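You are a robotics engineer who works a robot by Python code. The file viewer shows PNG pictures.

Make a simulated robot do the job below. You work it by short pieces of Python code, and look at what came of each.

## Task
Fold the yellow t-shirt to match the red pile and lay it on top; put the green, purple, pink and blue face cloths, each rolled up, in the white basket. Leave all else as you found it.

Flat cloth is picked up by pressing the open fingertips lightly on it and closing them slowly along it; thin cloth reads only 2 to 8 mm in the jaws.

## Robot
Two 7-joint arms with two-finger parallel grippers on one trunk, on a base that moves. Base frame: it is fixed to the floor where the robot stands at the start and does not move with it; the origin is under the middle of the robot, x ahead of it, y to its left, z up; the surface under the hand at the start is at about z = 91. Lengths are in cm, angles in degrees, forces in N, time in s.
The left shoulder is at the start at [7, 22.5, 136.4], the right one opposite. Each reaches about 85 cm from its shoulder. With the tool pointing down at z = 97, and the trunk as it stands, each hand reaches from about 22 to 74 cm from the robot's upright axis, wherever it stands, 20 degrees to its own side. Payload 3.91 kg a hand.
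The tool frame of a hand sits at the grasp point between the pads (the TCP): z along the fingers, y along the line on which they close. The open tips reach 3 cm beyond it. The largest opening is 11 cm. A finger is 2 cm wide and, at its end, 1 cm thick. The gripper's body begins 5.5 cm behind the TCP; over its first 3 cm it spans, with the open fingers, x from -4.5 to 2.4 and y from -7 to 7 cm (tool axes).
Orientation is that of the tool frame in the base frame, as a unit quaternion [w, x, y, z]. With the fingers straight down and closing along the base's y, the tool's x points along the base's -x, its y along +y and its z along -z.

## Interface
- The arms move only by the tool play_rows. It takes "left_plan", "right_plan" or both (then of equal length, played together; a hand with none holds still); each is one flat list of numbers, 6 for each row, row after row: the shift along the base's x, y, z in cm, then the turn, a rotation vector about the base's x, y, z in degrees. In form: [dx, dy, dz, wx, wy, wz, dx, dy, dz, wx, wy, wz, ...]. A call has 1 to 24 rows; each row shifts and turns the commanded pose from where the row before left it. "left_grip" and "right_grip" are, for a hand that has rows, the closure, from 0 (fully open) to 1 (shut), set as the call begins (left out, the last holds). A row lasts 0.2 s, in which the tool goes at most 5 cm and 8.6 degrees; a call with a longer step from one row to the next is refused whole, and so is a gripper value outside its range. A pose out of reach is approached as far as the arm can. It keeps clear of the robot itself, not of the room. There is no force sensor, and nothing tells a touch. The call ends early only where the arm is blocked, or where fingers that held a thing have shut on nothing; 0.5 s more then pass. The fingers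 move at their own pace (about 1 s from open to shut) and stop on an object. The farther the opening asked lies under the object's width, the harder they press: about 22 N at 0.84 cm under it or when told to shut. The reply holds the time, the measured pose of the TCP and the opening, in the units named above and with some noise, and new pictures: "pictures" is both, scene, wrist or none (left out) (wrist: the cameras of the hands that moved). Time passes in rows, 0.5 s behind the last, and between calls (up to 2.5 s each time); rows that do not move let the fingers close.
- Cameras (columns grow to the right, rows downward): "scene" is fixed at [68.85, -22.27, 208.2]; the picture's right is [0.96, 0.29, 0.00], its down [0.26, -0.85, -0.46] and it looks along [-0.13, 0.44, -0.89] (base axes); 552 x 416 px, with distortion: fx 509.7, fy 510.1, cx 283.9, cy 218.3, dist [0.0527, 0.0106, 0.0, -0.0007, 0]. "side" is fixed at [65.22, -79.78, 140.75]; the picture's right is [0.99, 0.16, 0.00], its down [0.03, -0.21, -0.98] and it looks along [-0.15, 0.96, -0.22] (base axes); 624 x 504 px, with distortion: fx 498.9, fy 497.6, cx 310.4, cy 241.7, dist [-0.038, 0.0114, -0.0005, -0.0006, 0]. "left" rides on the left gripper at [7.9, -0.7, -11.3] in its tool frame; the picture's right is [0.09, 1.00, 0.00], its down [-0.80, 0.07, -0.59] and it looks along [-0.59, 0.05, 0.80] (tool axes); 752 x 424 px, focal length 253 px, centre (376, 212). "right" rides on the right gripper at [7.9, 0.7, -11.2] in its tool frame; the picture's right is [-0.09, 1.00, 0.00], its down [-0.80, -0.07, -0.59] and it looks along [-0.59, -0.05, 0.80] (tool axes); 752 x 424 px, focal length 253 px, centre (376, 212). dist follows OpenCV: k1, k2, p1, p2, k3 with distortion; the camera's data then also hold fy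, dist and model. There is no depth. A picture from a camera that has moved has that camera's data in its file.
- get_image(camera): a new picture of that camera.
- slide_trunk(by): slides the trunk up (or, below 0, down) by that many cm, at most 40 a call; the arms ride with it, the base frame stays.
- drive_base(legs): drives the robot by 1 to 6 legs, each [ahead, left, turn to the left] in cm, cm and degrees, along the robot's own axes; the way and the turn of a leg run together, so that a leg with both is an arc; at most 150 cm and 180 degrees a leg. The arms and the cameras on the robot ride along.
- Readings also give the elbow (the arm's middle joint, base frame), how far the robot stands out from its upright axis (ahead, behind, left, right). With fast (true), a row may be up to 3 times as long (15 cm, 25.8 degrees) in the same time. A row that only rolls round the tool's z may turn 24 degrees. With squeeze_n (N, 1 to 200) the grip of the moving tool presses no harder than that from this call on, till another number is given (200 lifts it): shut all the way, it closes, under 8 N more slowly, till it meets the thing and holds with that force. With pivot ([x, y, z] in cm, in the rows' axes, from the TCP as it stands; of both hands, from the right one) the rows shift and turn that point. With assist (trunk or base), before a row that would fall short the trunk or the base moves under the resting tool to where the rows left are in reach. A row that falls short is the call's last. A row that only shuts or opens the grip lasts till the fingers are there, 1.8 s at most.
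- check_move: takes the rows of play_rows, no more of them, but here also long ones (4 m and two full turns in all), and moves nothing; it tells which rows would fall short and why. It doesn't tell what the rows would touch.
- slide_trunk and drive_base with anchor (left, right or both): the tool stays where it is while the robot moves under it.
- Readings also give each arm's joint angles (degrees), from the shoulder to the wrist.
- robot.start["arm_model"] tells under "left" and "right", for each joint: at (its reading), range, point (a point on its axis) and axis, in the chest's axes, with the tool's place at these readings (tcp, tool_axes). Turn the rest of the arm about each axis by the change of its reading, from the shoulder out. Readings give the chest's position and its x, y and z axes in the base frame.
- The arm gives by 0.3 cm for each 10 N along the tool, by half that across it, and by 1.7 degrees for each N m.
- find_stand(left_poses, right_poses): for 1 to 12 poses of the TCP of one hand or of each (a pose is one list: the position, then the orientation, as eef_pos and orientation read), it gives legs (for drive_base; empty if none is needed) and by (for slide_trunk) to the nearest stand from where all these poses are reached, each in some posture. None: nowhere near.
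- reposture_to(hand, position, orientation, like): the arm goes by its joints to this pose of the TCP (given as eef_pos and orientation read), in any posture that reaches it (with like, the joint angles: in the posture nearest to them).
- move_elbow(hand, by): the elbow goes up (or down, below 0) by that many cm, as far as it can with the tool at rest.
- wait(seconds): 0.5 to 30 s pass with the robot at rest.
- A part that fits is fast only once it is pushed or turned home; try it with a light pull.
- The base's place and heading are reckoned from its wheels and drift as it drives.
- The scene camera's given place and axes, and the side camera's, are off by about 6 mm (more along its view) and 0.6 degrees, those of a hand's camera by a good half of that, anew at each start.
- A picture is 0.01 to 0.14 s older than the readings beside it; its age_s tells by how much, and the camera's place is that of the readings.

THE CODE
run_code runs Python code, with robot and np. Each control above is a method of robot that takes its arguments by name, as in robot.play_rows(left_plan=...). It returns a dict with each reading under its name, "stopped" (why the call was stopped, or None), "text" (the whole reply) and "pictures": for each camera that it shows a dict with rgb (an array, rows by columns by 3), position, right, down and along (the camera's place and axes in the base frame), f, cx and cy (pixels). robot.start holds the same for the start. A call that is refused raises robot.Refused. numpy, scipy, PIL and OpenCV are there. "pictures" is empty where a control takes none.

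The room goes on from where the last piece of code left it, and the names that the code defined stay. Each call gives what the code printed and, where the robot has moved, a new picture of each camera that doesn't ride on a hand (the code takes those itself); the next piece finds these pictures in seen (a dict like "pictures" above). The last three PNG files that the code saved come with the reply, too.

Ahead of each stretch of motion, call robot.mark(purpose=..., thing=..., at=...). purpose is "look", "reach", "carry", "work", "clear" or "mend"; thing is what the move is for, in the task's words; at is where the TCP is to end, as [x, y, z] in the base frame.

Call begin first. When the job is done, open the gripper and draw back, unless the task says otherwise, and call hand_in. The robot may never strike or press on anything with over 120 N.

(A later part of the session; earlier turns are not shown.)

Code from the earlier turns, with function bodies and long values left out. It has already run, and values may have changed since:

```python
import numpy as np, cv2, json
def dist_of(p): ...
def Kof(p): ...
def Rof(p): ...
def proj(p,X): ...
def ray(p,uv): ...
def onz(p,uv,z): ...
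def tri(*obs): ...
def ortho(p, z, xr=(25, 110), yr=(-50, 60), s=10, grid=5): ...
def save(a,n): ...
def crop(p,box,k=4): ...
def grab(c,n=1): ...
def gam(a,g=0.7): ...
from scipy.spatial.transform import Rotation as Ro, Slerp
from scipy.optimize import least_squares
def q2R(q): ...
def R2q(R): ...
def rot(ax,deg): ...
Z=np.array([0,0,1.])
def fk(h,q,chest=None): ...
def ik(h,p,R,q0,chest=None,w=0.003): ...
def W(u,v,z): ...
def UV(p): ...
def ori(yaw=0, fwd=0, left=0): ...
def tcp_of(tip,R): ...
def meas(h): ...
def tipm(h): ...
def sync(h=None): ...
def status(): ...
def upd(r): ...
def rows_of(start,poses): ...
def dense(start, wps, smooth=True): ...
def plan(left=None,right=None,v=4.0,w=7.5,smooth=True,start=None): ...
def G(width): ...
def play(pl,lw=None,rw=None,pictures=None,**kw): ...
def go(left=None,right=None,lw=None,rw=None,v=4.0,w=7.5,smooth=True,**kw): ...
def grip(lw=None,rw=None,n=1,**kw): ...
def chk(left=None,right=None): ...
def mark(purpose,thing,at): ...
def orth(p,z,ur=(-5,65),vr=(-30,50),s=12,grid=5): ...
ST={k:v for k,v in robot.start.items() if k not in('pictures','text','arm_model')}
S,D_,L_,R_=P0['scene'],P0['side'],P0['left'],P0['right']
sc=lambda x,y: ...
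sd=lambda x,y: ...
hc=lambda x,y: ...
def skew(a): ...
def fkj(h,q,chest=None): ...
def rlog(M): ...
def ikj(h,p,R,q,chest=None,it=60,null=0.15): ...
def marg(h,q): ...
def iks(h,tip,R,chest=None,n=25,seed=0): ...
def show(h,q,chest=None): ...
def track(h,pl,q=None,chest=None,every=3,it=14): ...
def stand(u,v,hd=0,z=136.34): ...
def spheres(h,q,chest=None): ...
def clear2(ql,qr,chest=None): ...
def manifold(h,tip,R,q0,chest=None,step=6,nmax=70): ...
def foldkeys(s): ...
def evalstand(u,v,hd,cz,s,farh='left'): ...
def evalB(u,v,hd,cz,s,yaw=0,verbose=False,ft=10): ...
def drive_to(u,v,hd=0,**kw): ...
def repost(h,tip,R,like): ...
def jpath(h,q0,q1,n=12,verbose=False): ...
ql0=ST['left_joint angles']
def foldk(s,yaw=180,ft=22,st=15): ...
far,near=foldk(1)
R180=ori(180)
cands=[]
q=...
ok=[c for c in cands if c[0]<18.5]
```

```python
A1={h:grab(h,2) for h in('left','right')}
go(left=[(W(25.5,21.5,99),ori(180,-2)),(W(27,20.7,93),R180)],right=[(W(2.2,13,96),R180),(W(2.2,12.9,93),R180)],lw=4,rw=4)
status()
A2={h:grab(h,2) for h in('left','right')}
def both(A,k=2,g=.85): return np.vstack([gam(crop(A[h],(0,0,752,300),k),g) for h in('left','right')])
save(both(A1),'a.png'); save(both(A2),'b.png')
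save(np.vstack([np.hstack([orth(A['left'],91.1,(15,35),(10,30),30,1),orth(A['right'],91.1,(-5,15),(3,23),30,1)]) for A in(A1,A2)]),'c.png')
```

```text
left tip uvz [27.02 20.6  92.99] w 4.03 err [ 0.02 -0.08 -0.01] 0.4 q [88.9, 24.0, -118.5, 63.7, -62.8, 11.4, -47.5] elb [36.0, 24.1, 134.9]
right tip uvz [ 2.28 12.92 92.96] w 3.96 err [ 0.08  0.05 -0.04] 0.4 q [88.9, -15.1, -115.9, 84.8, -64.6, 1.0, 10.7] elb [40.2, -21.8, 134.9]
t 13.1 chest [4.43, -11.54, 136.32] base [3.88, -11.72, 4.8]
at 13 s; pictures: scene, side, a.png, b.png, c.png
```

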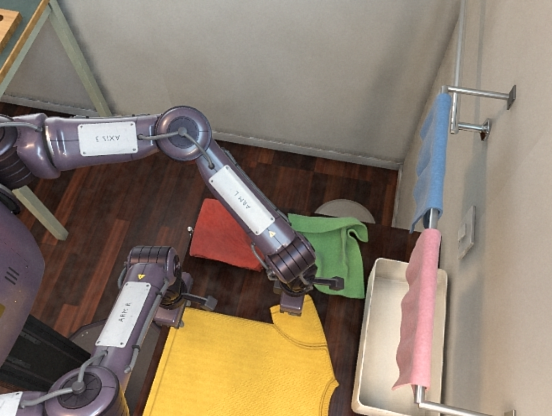

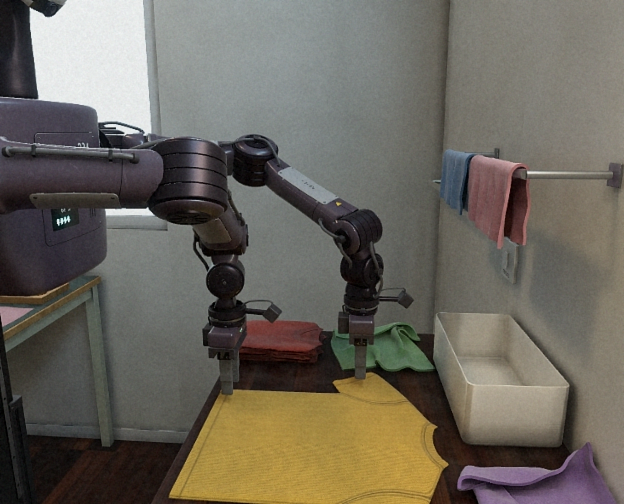

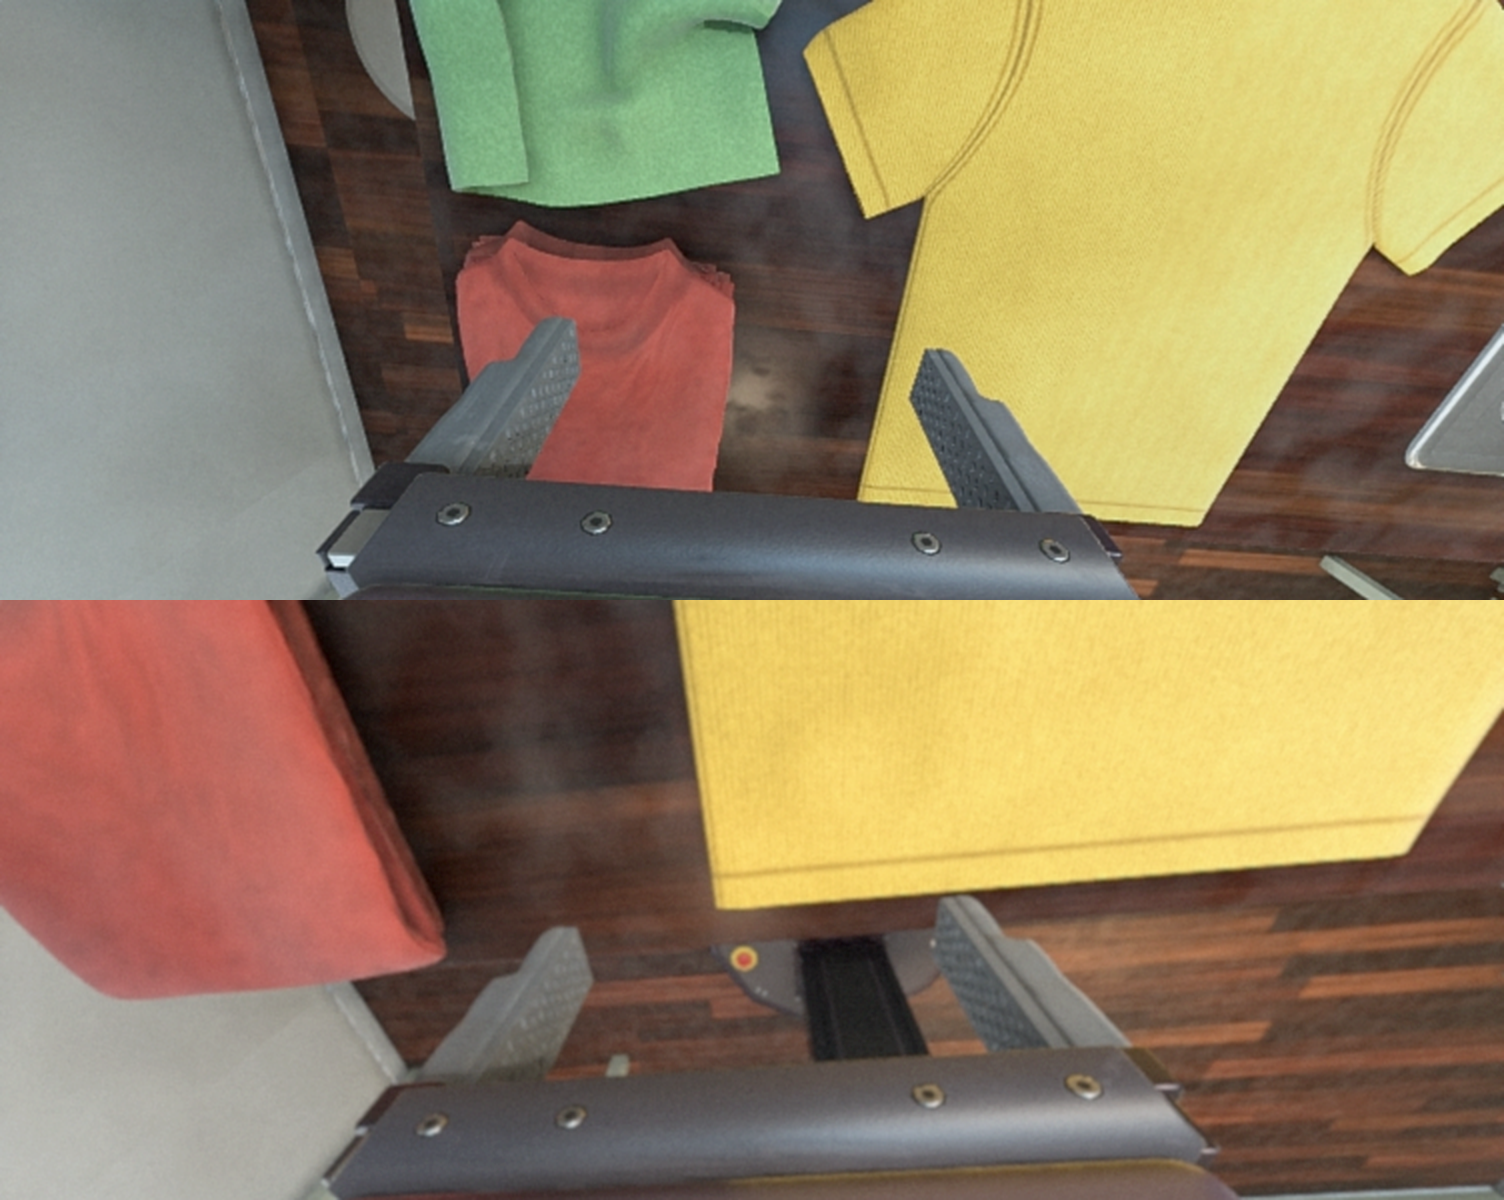

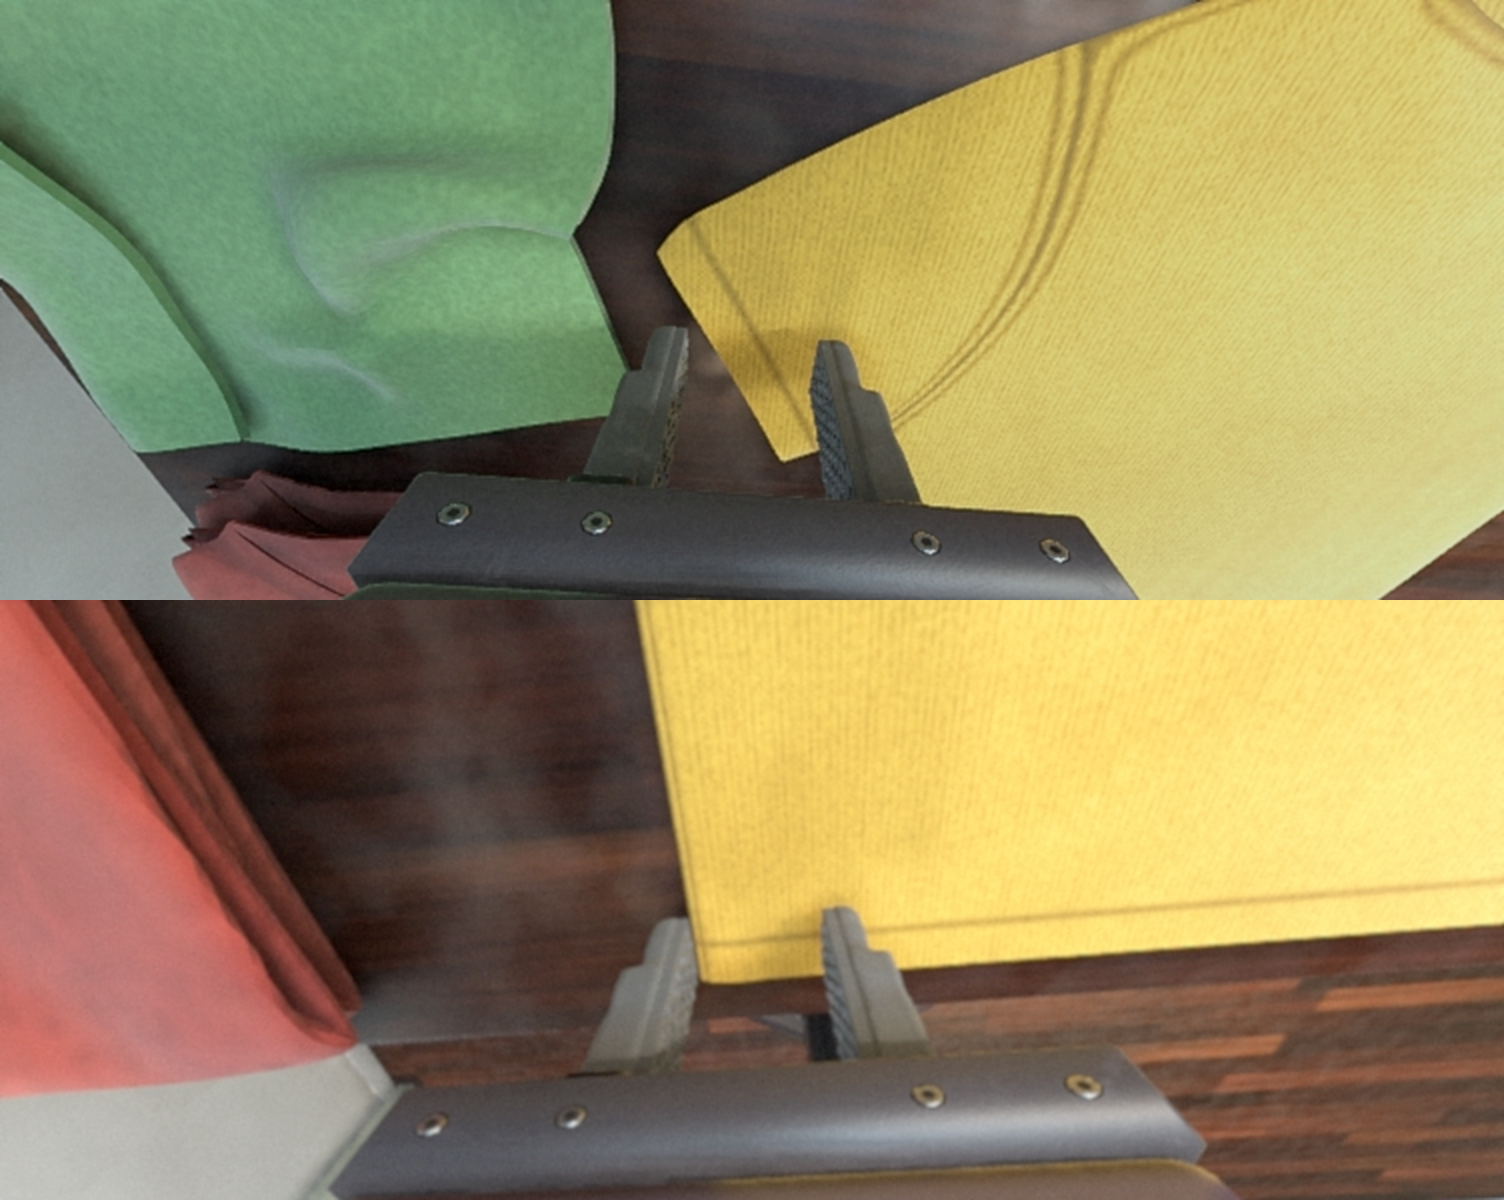

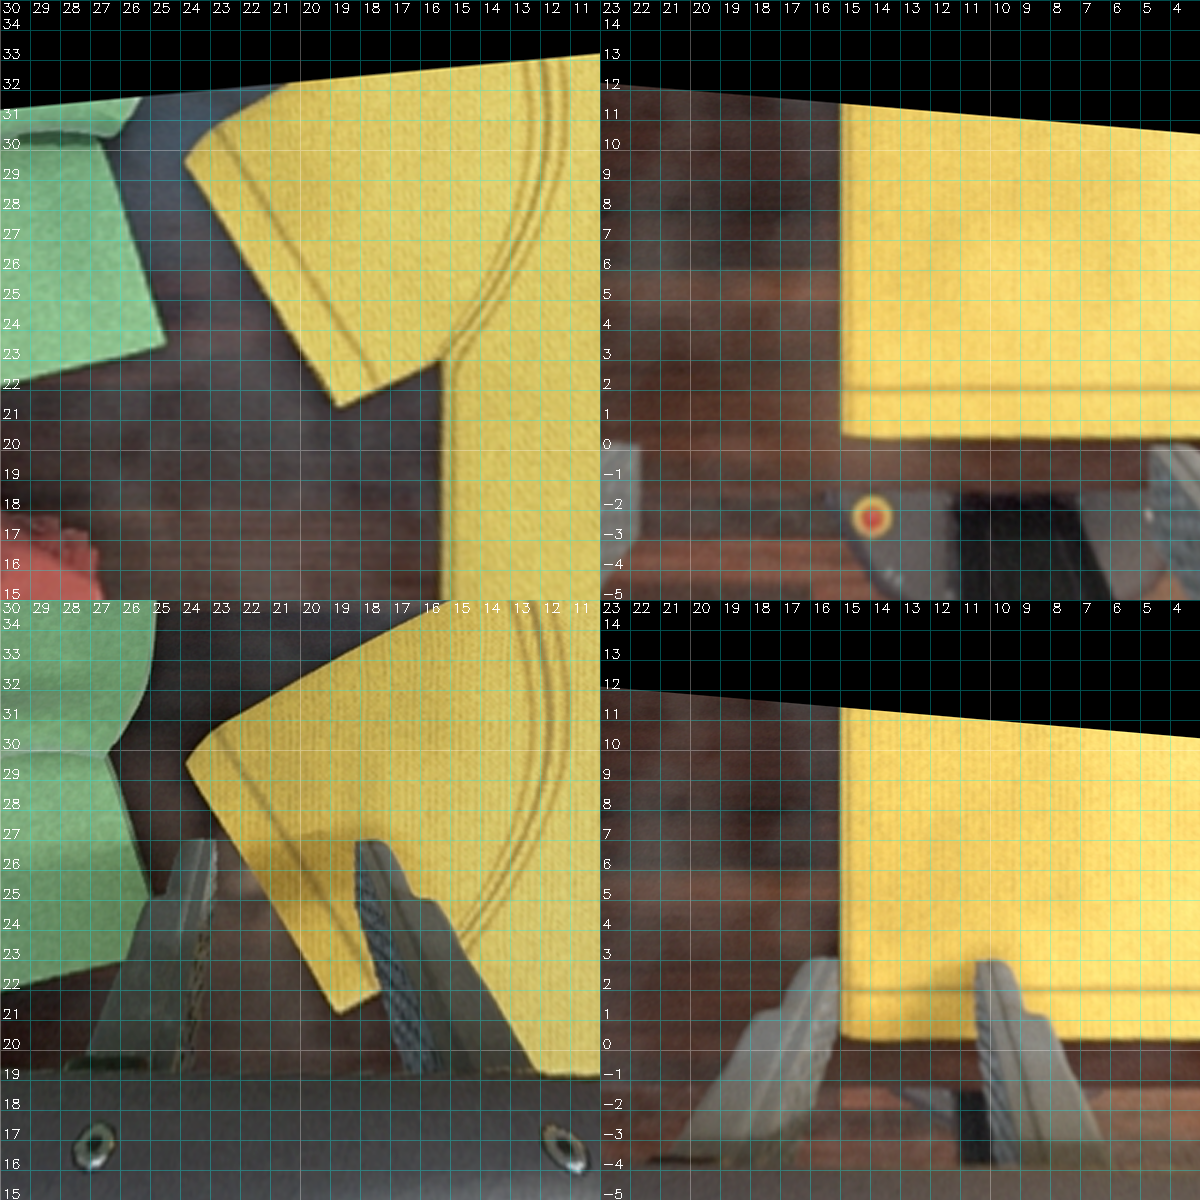

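```python
TOOLC={'left':(np.array([7.9,-.7,-11.3]),),'right':(np.array([7.9,.7,-11.2]),)}
def adj(p,x):
    # x: shift (cam axes, cm) and turn (cam axes, deg)
    q=dict(p); Rm=Rof(p); q['position']=np.array(p['position'])+x[:3]@Rm
    Rn=Ro.from_rotvec(np.radians(x[3:])).as_matrix()@Rm; q['right'],q['down'],q['along']=Rn; return q
obs=[]
def add(cam,p,epoch,d,f):
    for k,v in d.items(): obs.append((cam,p,epoch,k,np.array(f(*v))))
add('scene',S,0,{'hemL':(532,916),'colL':(1018,1156),'slvU':(925,882),'slvL':(809,925),'pit':(820,972),'G1':(850,861)},sc)
add('side',D_,0,{'hemL':(213,775),'hemR':(57,1103),'colL':(864,892),'colR':(897,1003),'slvU':(668,726),'slvL':(547,755),'pit':(570,789),'G1':(579,718)},sd)
add('left',L_,0,{'hemL':(657,195),'hemR':(435,191),'colL':(622,428),'slvU':(725,380),'slvL':(693,337),'G1':(727,348)},hc)
add('right',R_,0,{'hemL':(841,80),'hemR':(600,128),'colL':(797,377),'colR':(735,384),'slvU':(911,301),'slvL':(877,252),'G1':(914,259)},hc)
add('left',A1['left'],1,{'slvU':(803,53),'slvL':(866,218),'pit':(926,198),'hemL':(859,502),'hemR':(1200,526),'G1':(779,172)},hc)
add('left',A2['left'],1,{'slvU':(657,252),'slvL':(783,461)},hc)
add('right',A1['right'],1,{'hemL':(718,309),'hemR':(1408,254)},hc)
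add('right',A2['right'],1,{'hemL':(703,382)},hc)
# fingertip corners in tool frame
fing={'left':[((1,-5.5,3),(574,319)),((1,5.5,3),(925,349)),((1,-2.015,3),(686,327)),((1,2.015,3),(818,339)),((-1,-5.5,3),(580,372)),((-1,5.5,3),(910,397))],
      'right':[((1,-5.5,3),(577,328)),((1,5.5,3),(941,298)),((1,-1.98,3),(691,319)),((1,1.98,3),(823,308)),((-1,-5.5,3),(592,378)),((-1,5.5,3),(937,350))]}
names=sorted({o[3] for o in obs}); cams=['scene','side','left','right']
X0=np.array([np.mean([onz(o[1],o[4],91.1) for o in obs if o[3]==n],0) for n in names])
MA={h:meas(h) for h in('left','right')}
def res(x,verbose=False):
    C=x[:24].reshape(4,6); od=x[24:27]; zt=x[27]; X=x[28:].reshape(-1,3); r=[]
    for cam,p,ep,k,uv in obs:
        P_=X[names.index(k)]
        if ep: P_=rot(Z,od[2]+1e-12)@P_+np.r_[od[:2],0]
        e=proj(adj(p,C[cams.index(cam)]),P_)[0]-uv; r+=list(e/(.7 if ep==0 else 1.))
        if verbose: print(cam,ep,k,e.round(1))
    for h in fing:
        pp,RR=MA[h]
        for t,uv in fing[h]:
            e=proj(adj(A2[h],C[cams.index(h)]),pp+RR@np.array(t))[0]-np.array(hc(*uv)); r+=list(e/1.3)
            if verbose: print(h,t,e.round(1))
    for i,c in enumerate(cams): r+=list(C[i]/(np.array([.5,.5,.9,.5,.5,.5]) if i<2 else np.array([.3,.3,.45,.3,.3,.3])))
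    r+=list(od/np.array([.2,.2,.2])); r+=[(X[i,2]-zt-(.3 if n=='G1' else 0))/.08 for i,n in enumerate(names)]
    return np.array(r)
s=least_squares(res,np.r_[np.zeros(27),91.1,X0.ravel()]); res(s.x,True)
CAL={c:s.x[6*i:6*i+6] for i,c in enumerate(cams)}
cov=np.linalg.inv(s.jac.T@s.jac)
print({c:v.round(2) for c,v in CAL.items()}, 'odo',s.x[24:27].round(2),'z',s.x[27].round(2),np.sqrt(cov[27,27]).round(2))
od=s.x[24:27]
for n,X in zip(names,s.x[28:].reshape(-1,3)): print(n,UV(rot(Z,od[2]+1e-12)@X+np.r_[od[:2],0]))
```

```text
scene 0 hemL [ 0.1 -0.3]
scene 0 colL [-0.2  0.2]
scene 0 slvU [-0.2  0.4]
scene 0 slvL [ 0.3 -0.4]
scene 0 pit [-0.   0.2]
scene 0 G1 [0. 0.]
side 0 hemL [1.  0.1]
side 0 hemR [-0.5 -0.3]
side 0 colL [ 0.4 -0.7]
side 0 colR [-0.   0.3]
side 0 slvU [-0.4  0.2]
side 0 slvL [-0.1  1.1]
side 0 pit [-0.1 -0.4]
side 0 G1 [-0.1 -0.2]
left 0 hemL [-0.4 -0.8]
left 0 hemR [-0.   0.2]
left 0 colL [0.6 0. ]
left 0 slvU [0.2 0.1]
left 0 slvL [-0.1 -0.1]
left 0 G1 [0.4 0.4]
right 0 hemL [-0.3 -0.2]
right 0 hemR [ 0.3 -0.2]
right 0 colL [-1.1 -0.5]
right 0 colR [ 0.4 -0. ]
right 0 slvU [-0.1 -0.3]
right 0 slvL [-0.6  0.5]
right 0 G1 [0.8 0.9]
left 1 slvU [ 0.  -0.6]
left 1 slvL [-0.5  0.6]
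left 1 pit [ 0.1 -0.2]
left 1 hemL [-0.6  0.4]
left 1 hemR [-0.  -0.1]
left 1 G1 [0.9 0.9]
left 1 slvU [-0.2 -0. ]
left 1 slvL [-0.3 -0.2]
right 1 hemL [-0.1 -0.1]
right 1 hemR [ 0.2 -0.4]
right 1 hemL [ 0.3 -0. ]
left (1, -5.5, 3) [-0.4 -0.7]
left (1, 5.5, 3) [ 0.4 -1.1]
left (1, -2.015, 3) [1. 0.]
left (1, 2.015, 3) [-0.4 -0.6]
left (-1, -5.5, 3) [0.2 1. ]
left (-1, 5.5, 3) [-0.7  1.1]
right (1, -5.5, 3) [-0.  -0.8]
right (1, 5.5, 3) [ 0.6 -0.9]
right (1, -1.98, 3) [-0.2 -1. ]
right (1, 1.98, 3) [-0.5 -0.9]
right (-1, -5.5, 3) [1.4 1.9]
right (-1, 5.5, 3) [-1.6  3. ]
{'scene': array([-0.06,  0.04,  0.27,  0.04, -0.02, -0.57]), 'side': array([-0.27, -0.25,  0.66,  0.23, -0.24, -0.28]), 'left': array([-0.07, -0.05, -0.04,  0.05, -0.25,  0.02]), 'right': array([-0.14,  0.45,  0.38,  0.21,  0.26, -0.06])} odo [-0.06 -0.02 -0.19] z 91.19 0.12
G1 [23.51 24.34 91.44]
colL [40.01  4.75 91.16]
colR [39.86 -5.36 91.21]
hemL [-0.11 15.14 91.2 ]
hemR [ -0.24 -14.94  91.16]
pit [23.01 15.12 91.17]
slvL [21.44 18.73 91.26]
slvU [29.65 23.8  91.2 ]
at 13 s; pictures: none, as the robot has not moved
```

```python
OD=np.array(od)
def fixp(c,p):
    q=adj(p,CAL[c])
    if c in('scene','side'):
        Rz=rot(Z,OD[2]+1e-12); q['position']=Rz@q['position']+np.r_[OD[:2],0]
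        for k in('right','down','along'): q[k]=Rz@q[k]
    return q
def grab(c,n=1):
    ps=[robot.get_image(camera=c)['pictures'][c] for i in range(n)]
    p=dict(ps[-1]); p['rgb']=np.mean([q['rgb'].astype(float) for q in ps],0).round().astype(np.uint8)
    return fixp(c,p)
def hands(box=(226,40,526,260),k=4,n=2,hs=('left','right'),name='h.png'):
    global HP
    HP={h:grab(h,n) for h in hs}
    save(np.vstack([gam(crop(HP[h],box,k),.85) for h in hs]),name); return HP
go(left=[(W(27.4,20.1,92),R180),(W(27.4,20.1,91.0),R180)],right=[(W(2.0,12.6,92),R180),(W(2.0,12.6,91.0),R180)],v=.9,smooth=False)
status(); _=hands()
```

```text
left tip uvz [27.47 20.05 91.3 ] w 4.03 err [ 0.05 -0.04  0.3 ] 0.5 q [86.1, 21.2, -119.2, 58.9, -61.0, 11.9, -48.3] elb [36.5, 22.8, 133.8]
right tip uvz [ 2.03 12.57 91.22] w 3.96 err [ 0.03 -0.02  0.22] 0.3 q [85.3, -14.7, -116.9, 83.0, -64.1, -1.6, 8.7] elb [40.2, -21.9, 133.4]
t 14.4 chest [4.29, -11.64, 136.63] base [3.88, -11.72, 4.8]
at 14 s; pictures: scene, side, h.png
```

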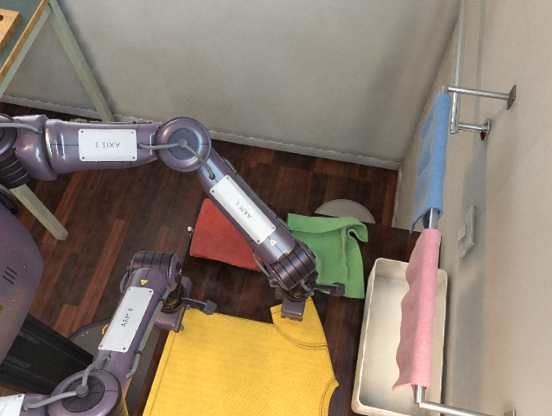

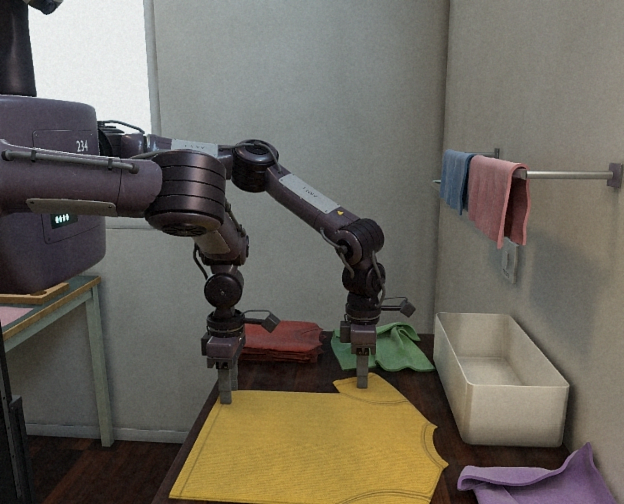

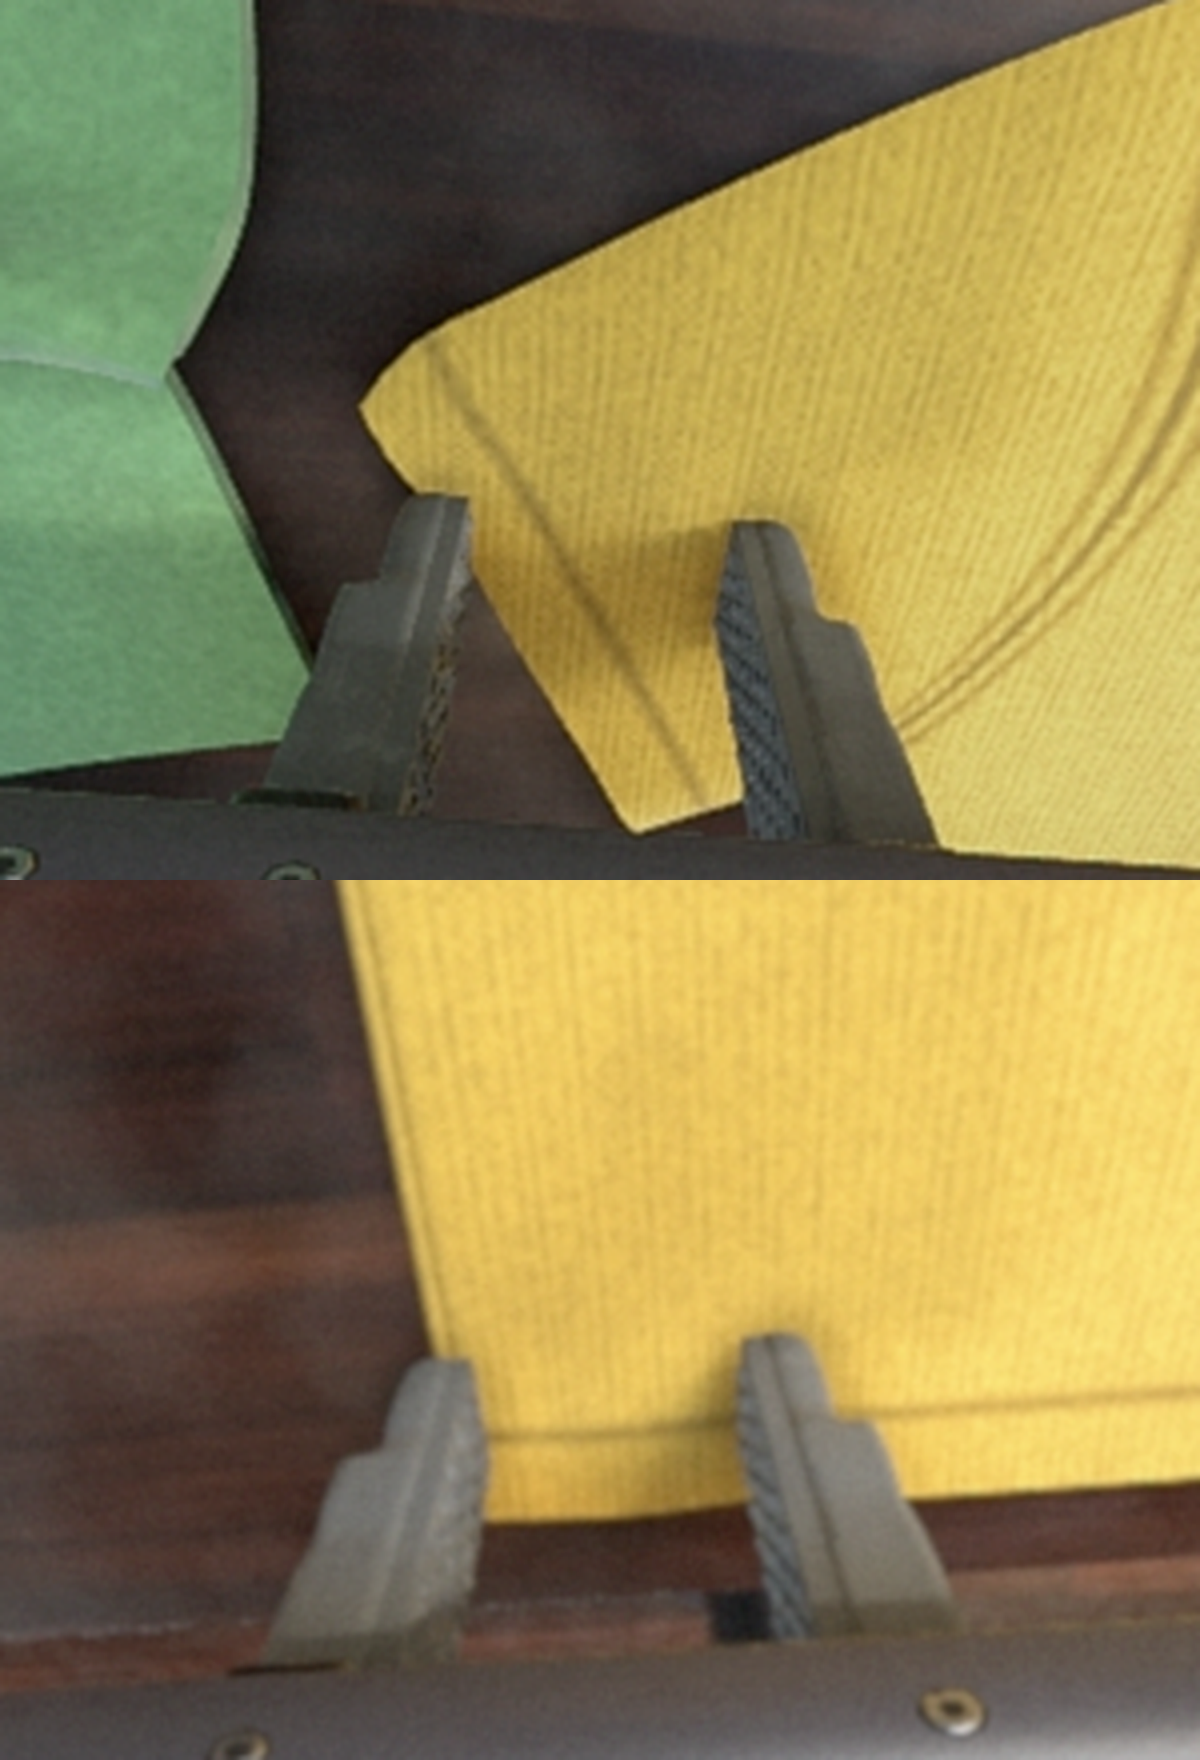

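```python
mark('work','yellow t-shirt',W(27.4,20.1,94))
r=grip(0,0,squeeze_n=7); status(); _=hands()
```

```text
left tip uvz [27.48 20.05 91.3 ] w 0.43 err [ 0.09 -0.03  0.3 ] 0.4 q [86.1, 20.8, -119.2, 58.2, -61.3, 12.4, -48.9] elb [36.6, 22.6, 133.7]
right tip uvz [ 2.06 12.6  91.25] w 0.4 err [0.07 0.   0.25] 0.2 q [85.3, -14.5, -116.7, 83.1, -64.0, -1.6, 8.5] elb [40.2, -22.1, 133.4]
t 17.3 chest [4.28, -11.58, 136.59] base [3.88, -11.72, 4.8]
at 17 s; pictures: scene, side, h.png
```

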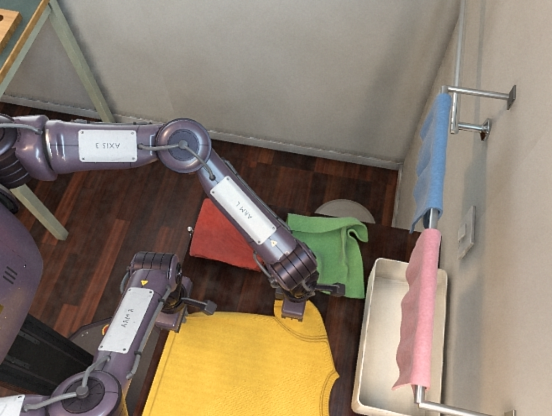

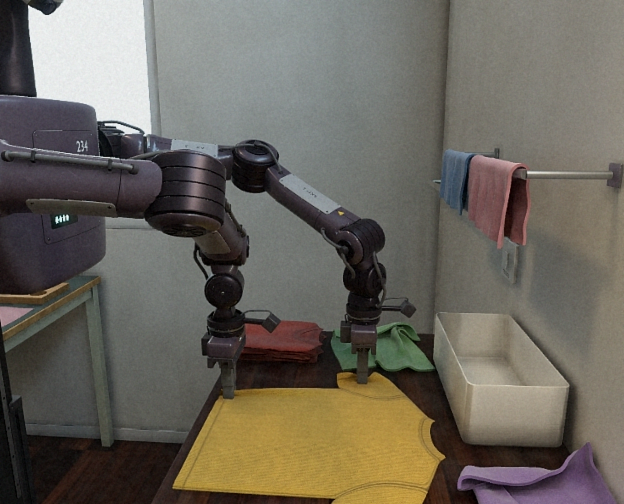

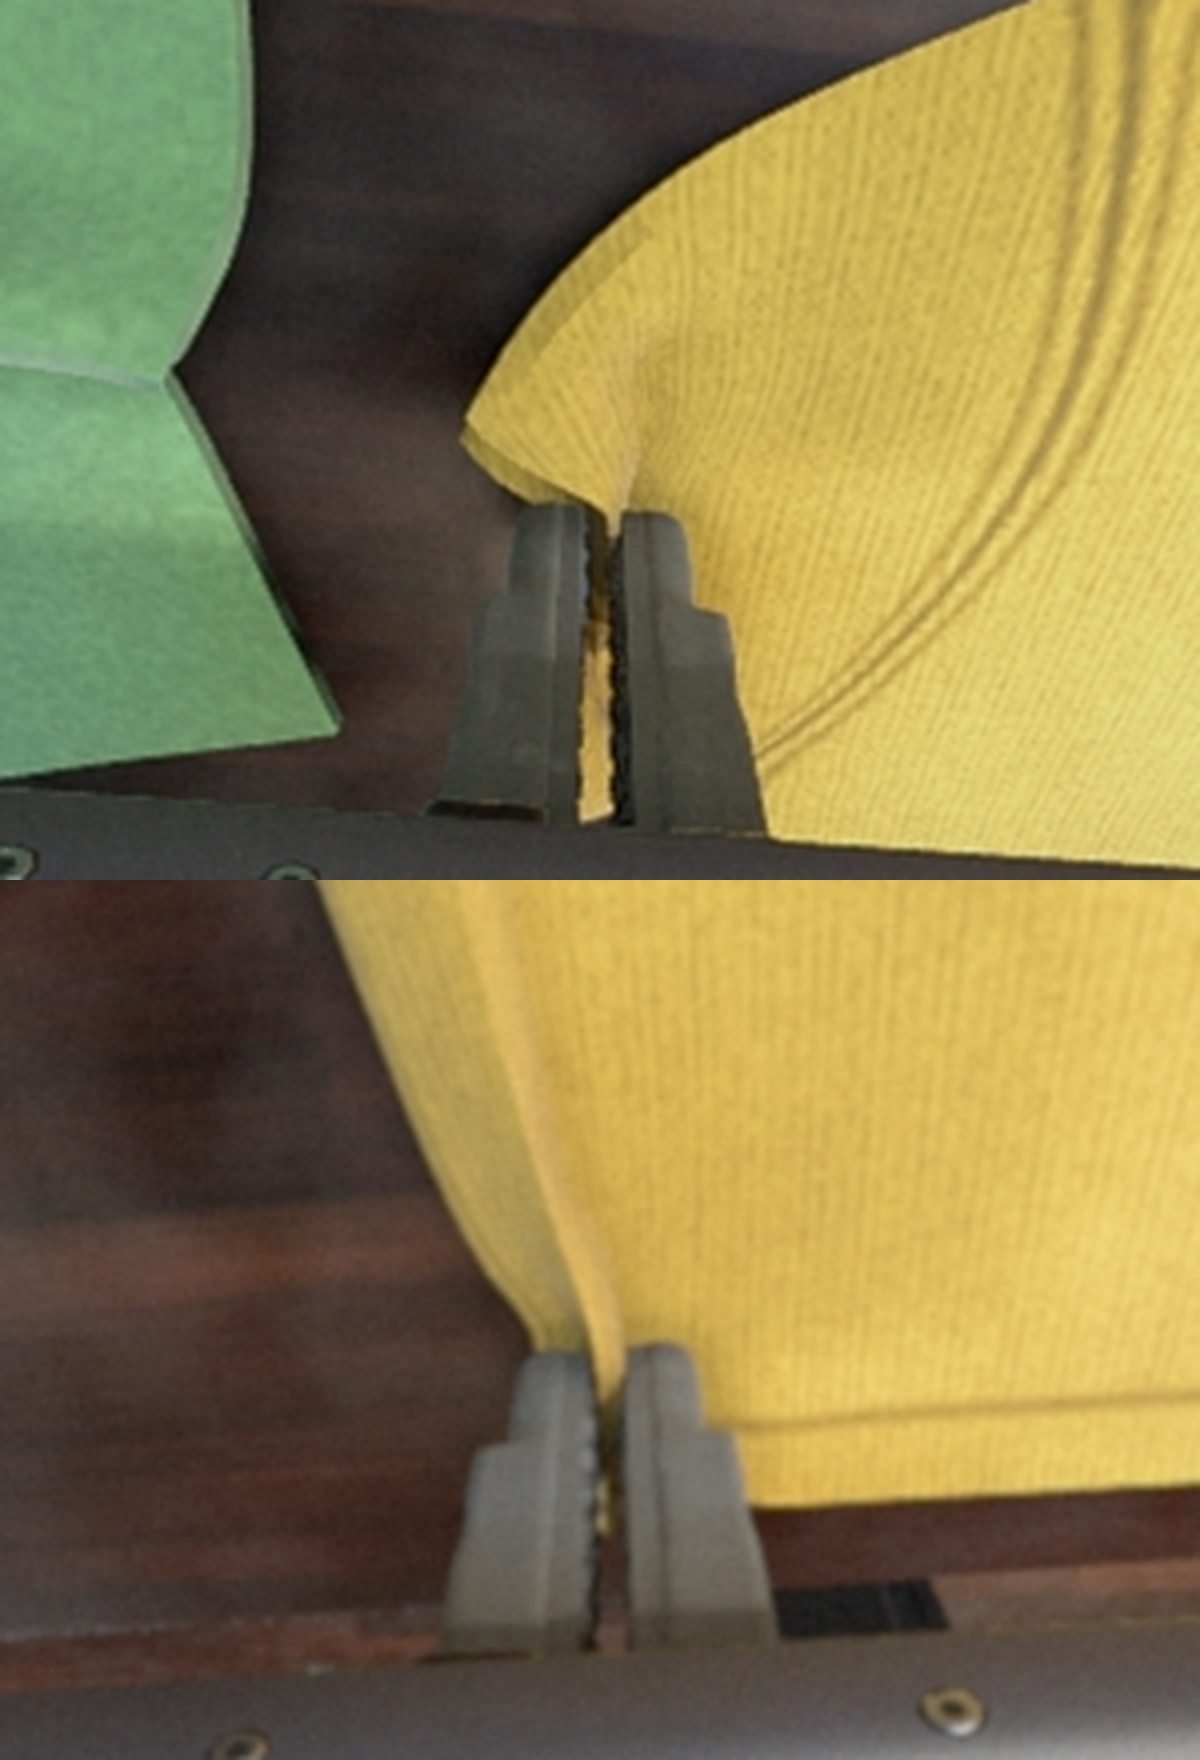

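```python
def top(z=91.2,ur=(-5,47),vr=(-28,32),s=13,name='t.png',n=2,cs=('scene','side'),grid=5):
    global FP
    FP={c:grab(c,n) for c in cs}
    save(np.hstack([orth(FP[c],z,ur,vr,s,grid) for c in cs]),name)
top()
def farp(s,c,m=18.0,u=27.4,end=None,tilt=20,ft=18):
    f=c+8.7*s; r=m-8.7
    pts=[(f+s*r*.72,3.6,.15),(f,r*.72,.45),(f-s*r*.65,r*.55,.8),(f-s*(r+.2),2.2,1)]
    return [(W(u,v,91.2+z),ori(180,-ft*k,-tilt*k*s)) for v,z,k in pts]
def nearp(s,c,m=10.5,u=2.0,tilt=45):
    f=c+8.7*s; r=m-8.7
    pts=[(f+s*r*.6,1.0,.15),(f-s*.3,2.0,.45),(f-s*r*.9,2.3,.8),(f-s*(r+.5),2.2,1)]
    return [(W(u,v,91.2+z),ori(180,0,-tilt*k*s)) for v,z,k in pts]
for tl,ft in [(20,15),(30,15),(35,20),(40,20)]:
    print(tl,ft); chk(left=farp(1,1.9,tilt=tl,ft=ft),right=nearp(1,1.9))
```

```text
20 15
every row is in reach
30 15
left hand would fall short: row 4 (row 4: the arm would meet the robot's body; short by 3.5 cm and 4.0 degrees; no clear posture reaches the last pose from here; it does with the base 0.0 cm ahead and -10.0 to the left; it does with the tool turned by [-15.0, 1.0, -3.0] degrees about the base axes; with assist the robot looks for a place from which the rows are in reach)
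35 20
left hand would fall short: row 4 (row 4: the arm would meet the robot's body; short by 4.0 cm and 7.0 degrees; no clear posture reaches the last pose from here; it does with the base 0.0 cm ahead and -10.0 to the left and the trunk moved by -15.0; it does with the tool turned by [-29.0, 4.0, -8.0] degrees about the base axes; with assist the robot looks for a place from which the rows are in reach)
40 20
left hand would fall short: row 3, 4 (row 3: the arm would meet the robot's body; short by 0.6 cm and 1.0 degrees; no clear posture reaches the last pose from here; it does with the base 0.0 cm ahead and -10.0 to the left and the trunk moved by -15.0; it does with the tool turned by [-29.0, 4.0, -8.0] degrees about the base axes; with assist the robot looks for a place from which the rows are in reach)
at 17 s; pictures: scene, side, t.png
```

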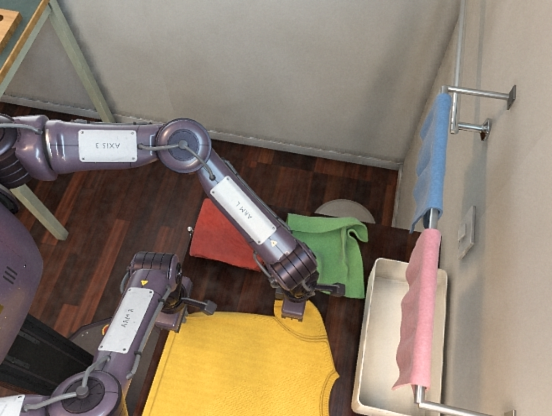

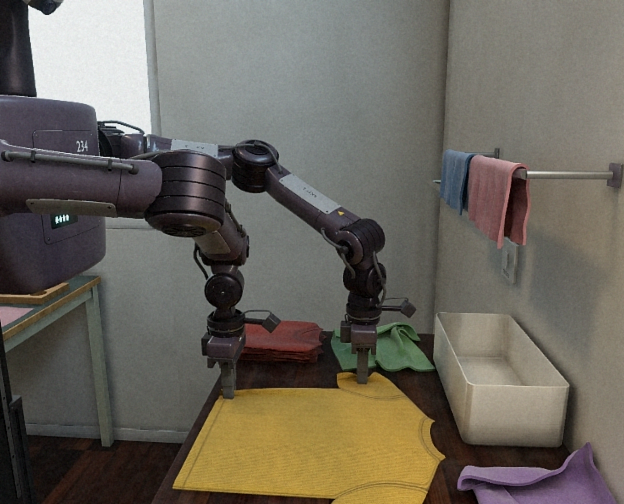

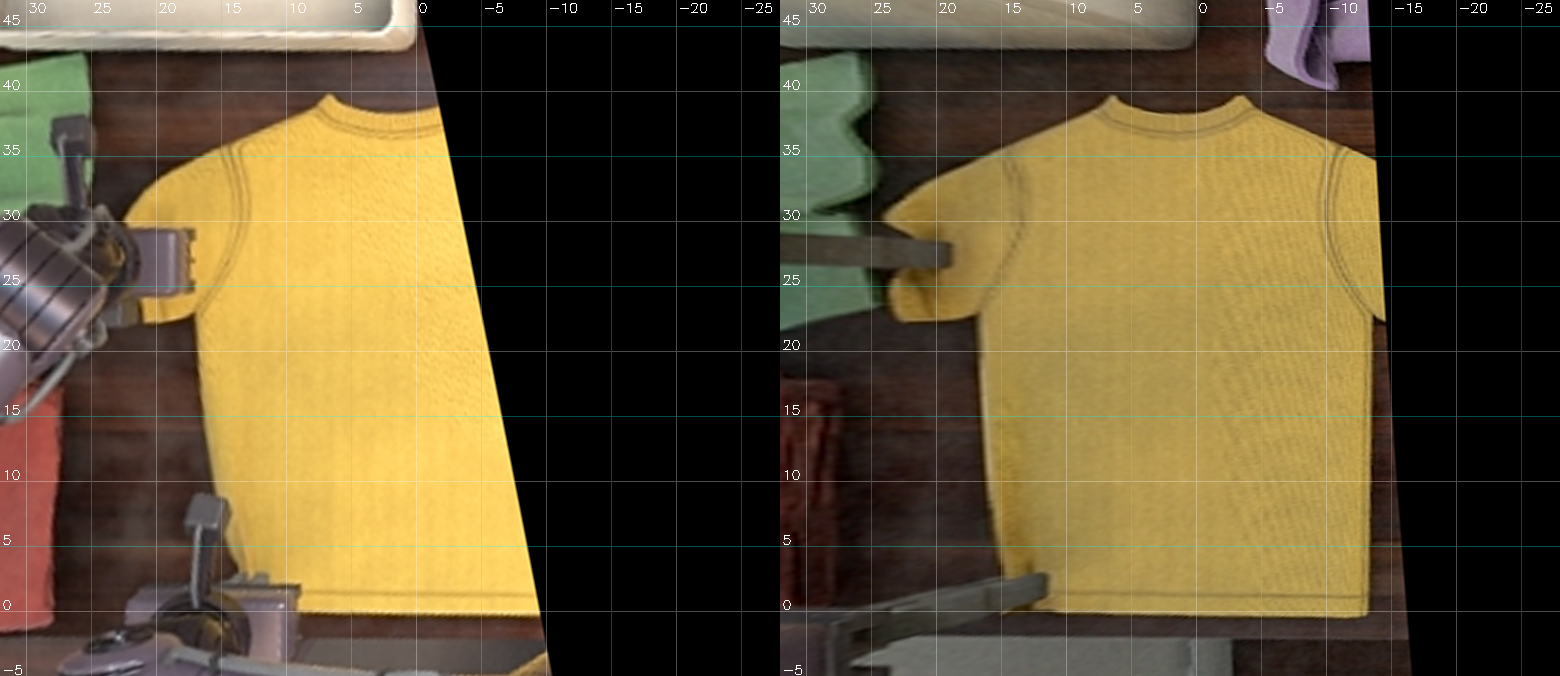

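```python
L1=farp(1,1.8,tilt=20,ft=15); R1=nearp(1,1.8)
mark('work','yellow t-shirt',tcp_of(*L1[-1]))
go(left=L1,right=R1,v=2.0,w=5)
status(); _=hands(box=(126,0,626,260),k=3); top()
```

```text
left tip uvz [27.38  0.97 93.42] w 0.41 err [-0.01 -0.04  0.02] 0.2 q [83.4, -17.7, -123.5, 40.8, -74.3, -3.9, -29.6] elb [37.5, 2.8, 132.0]
right tip uvz [ 1.94  8.18 93.41] w 0.43 err [-0.06 -0.03  0.01] 0.1 q [77.3, 32.1, -123.0, 112.0, -12.0, -7.8, -26.7] elb [39.2, -46.0, 129.5]
t 21.4 chest [4.42, -11.86, 136.34] base [3.88, -11.72, 4.8]
at 22 s; pictures: scene, side, h.png, t.png
```

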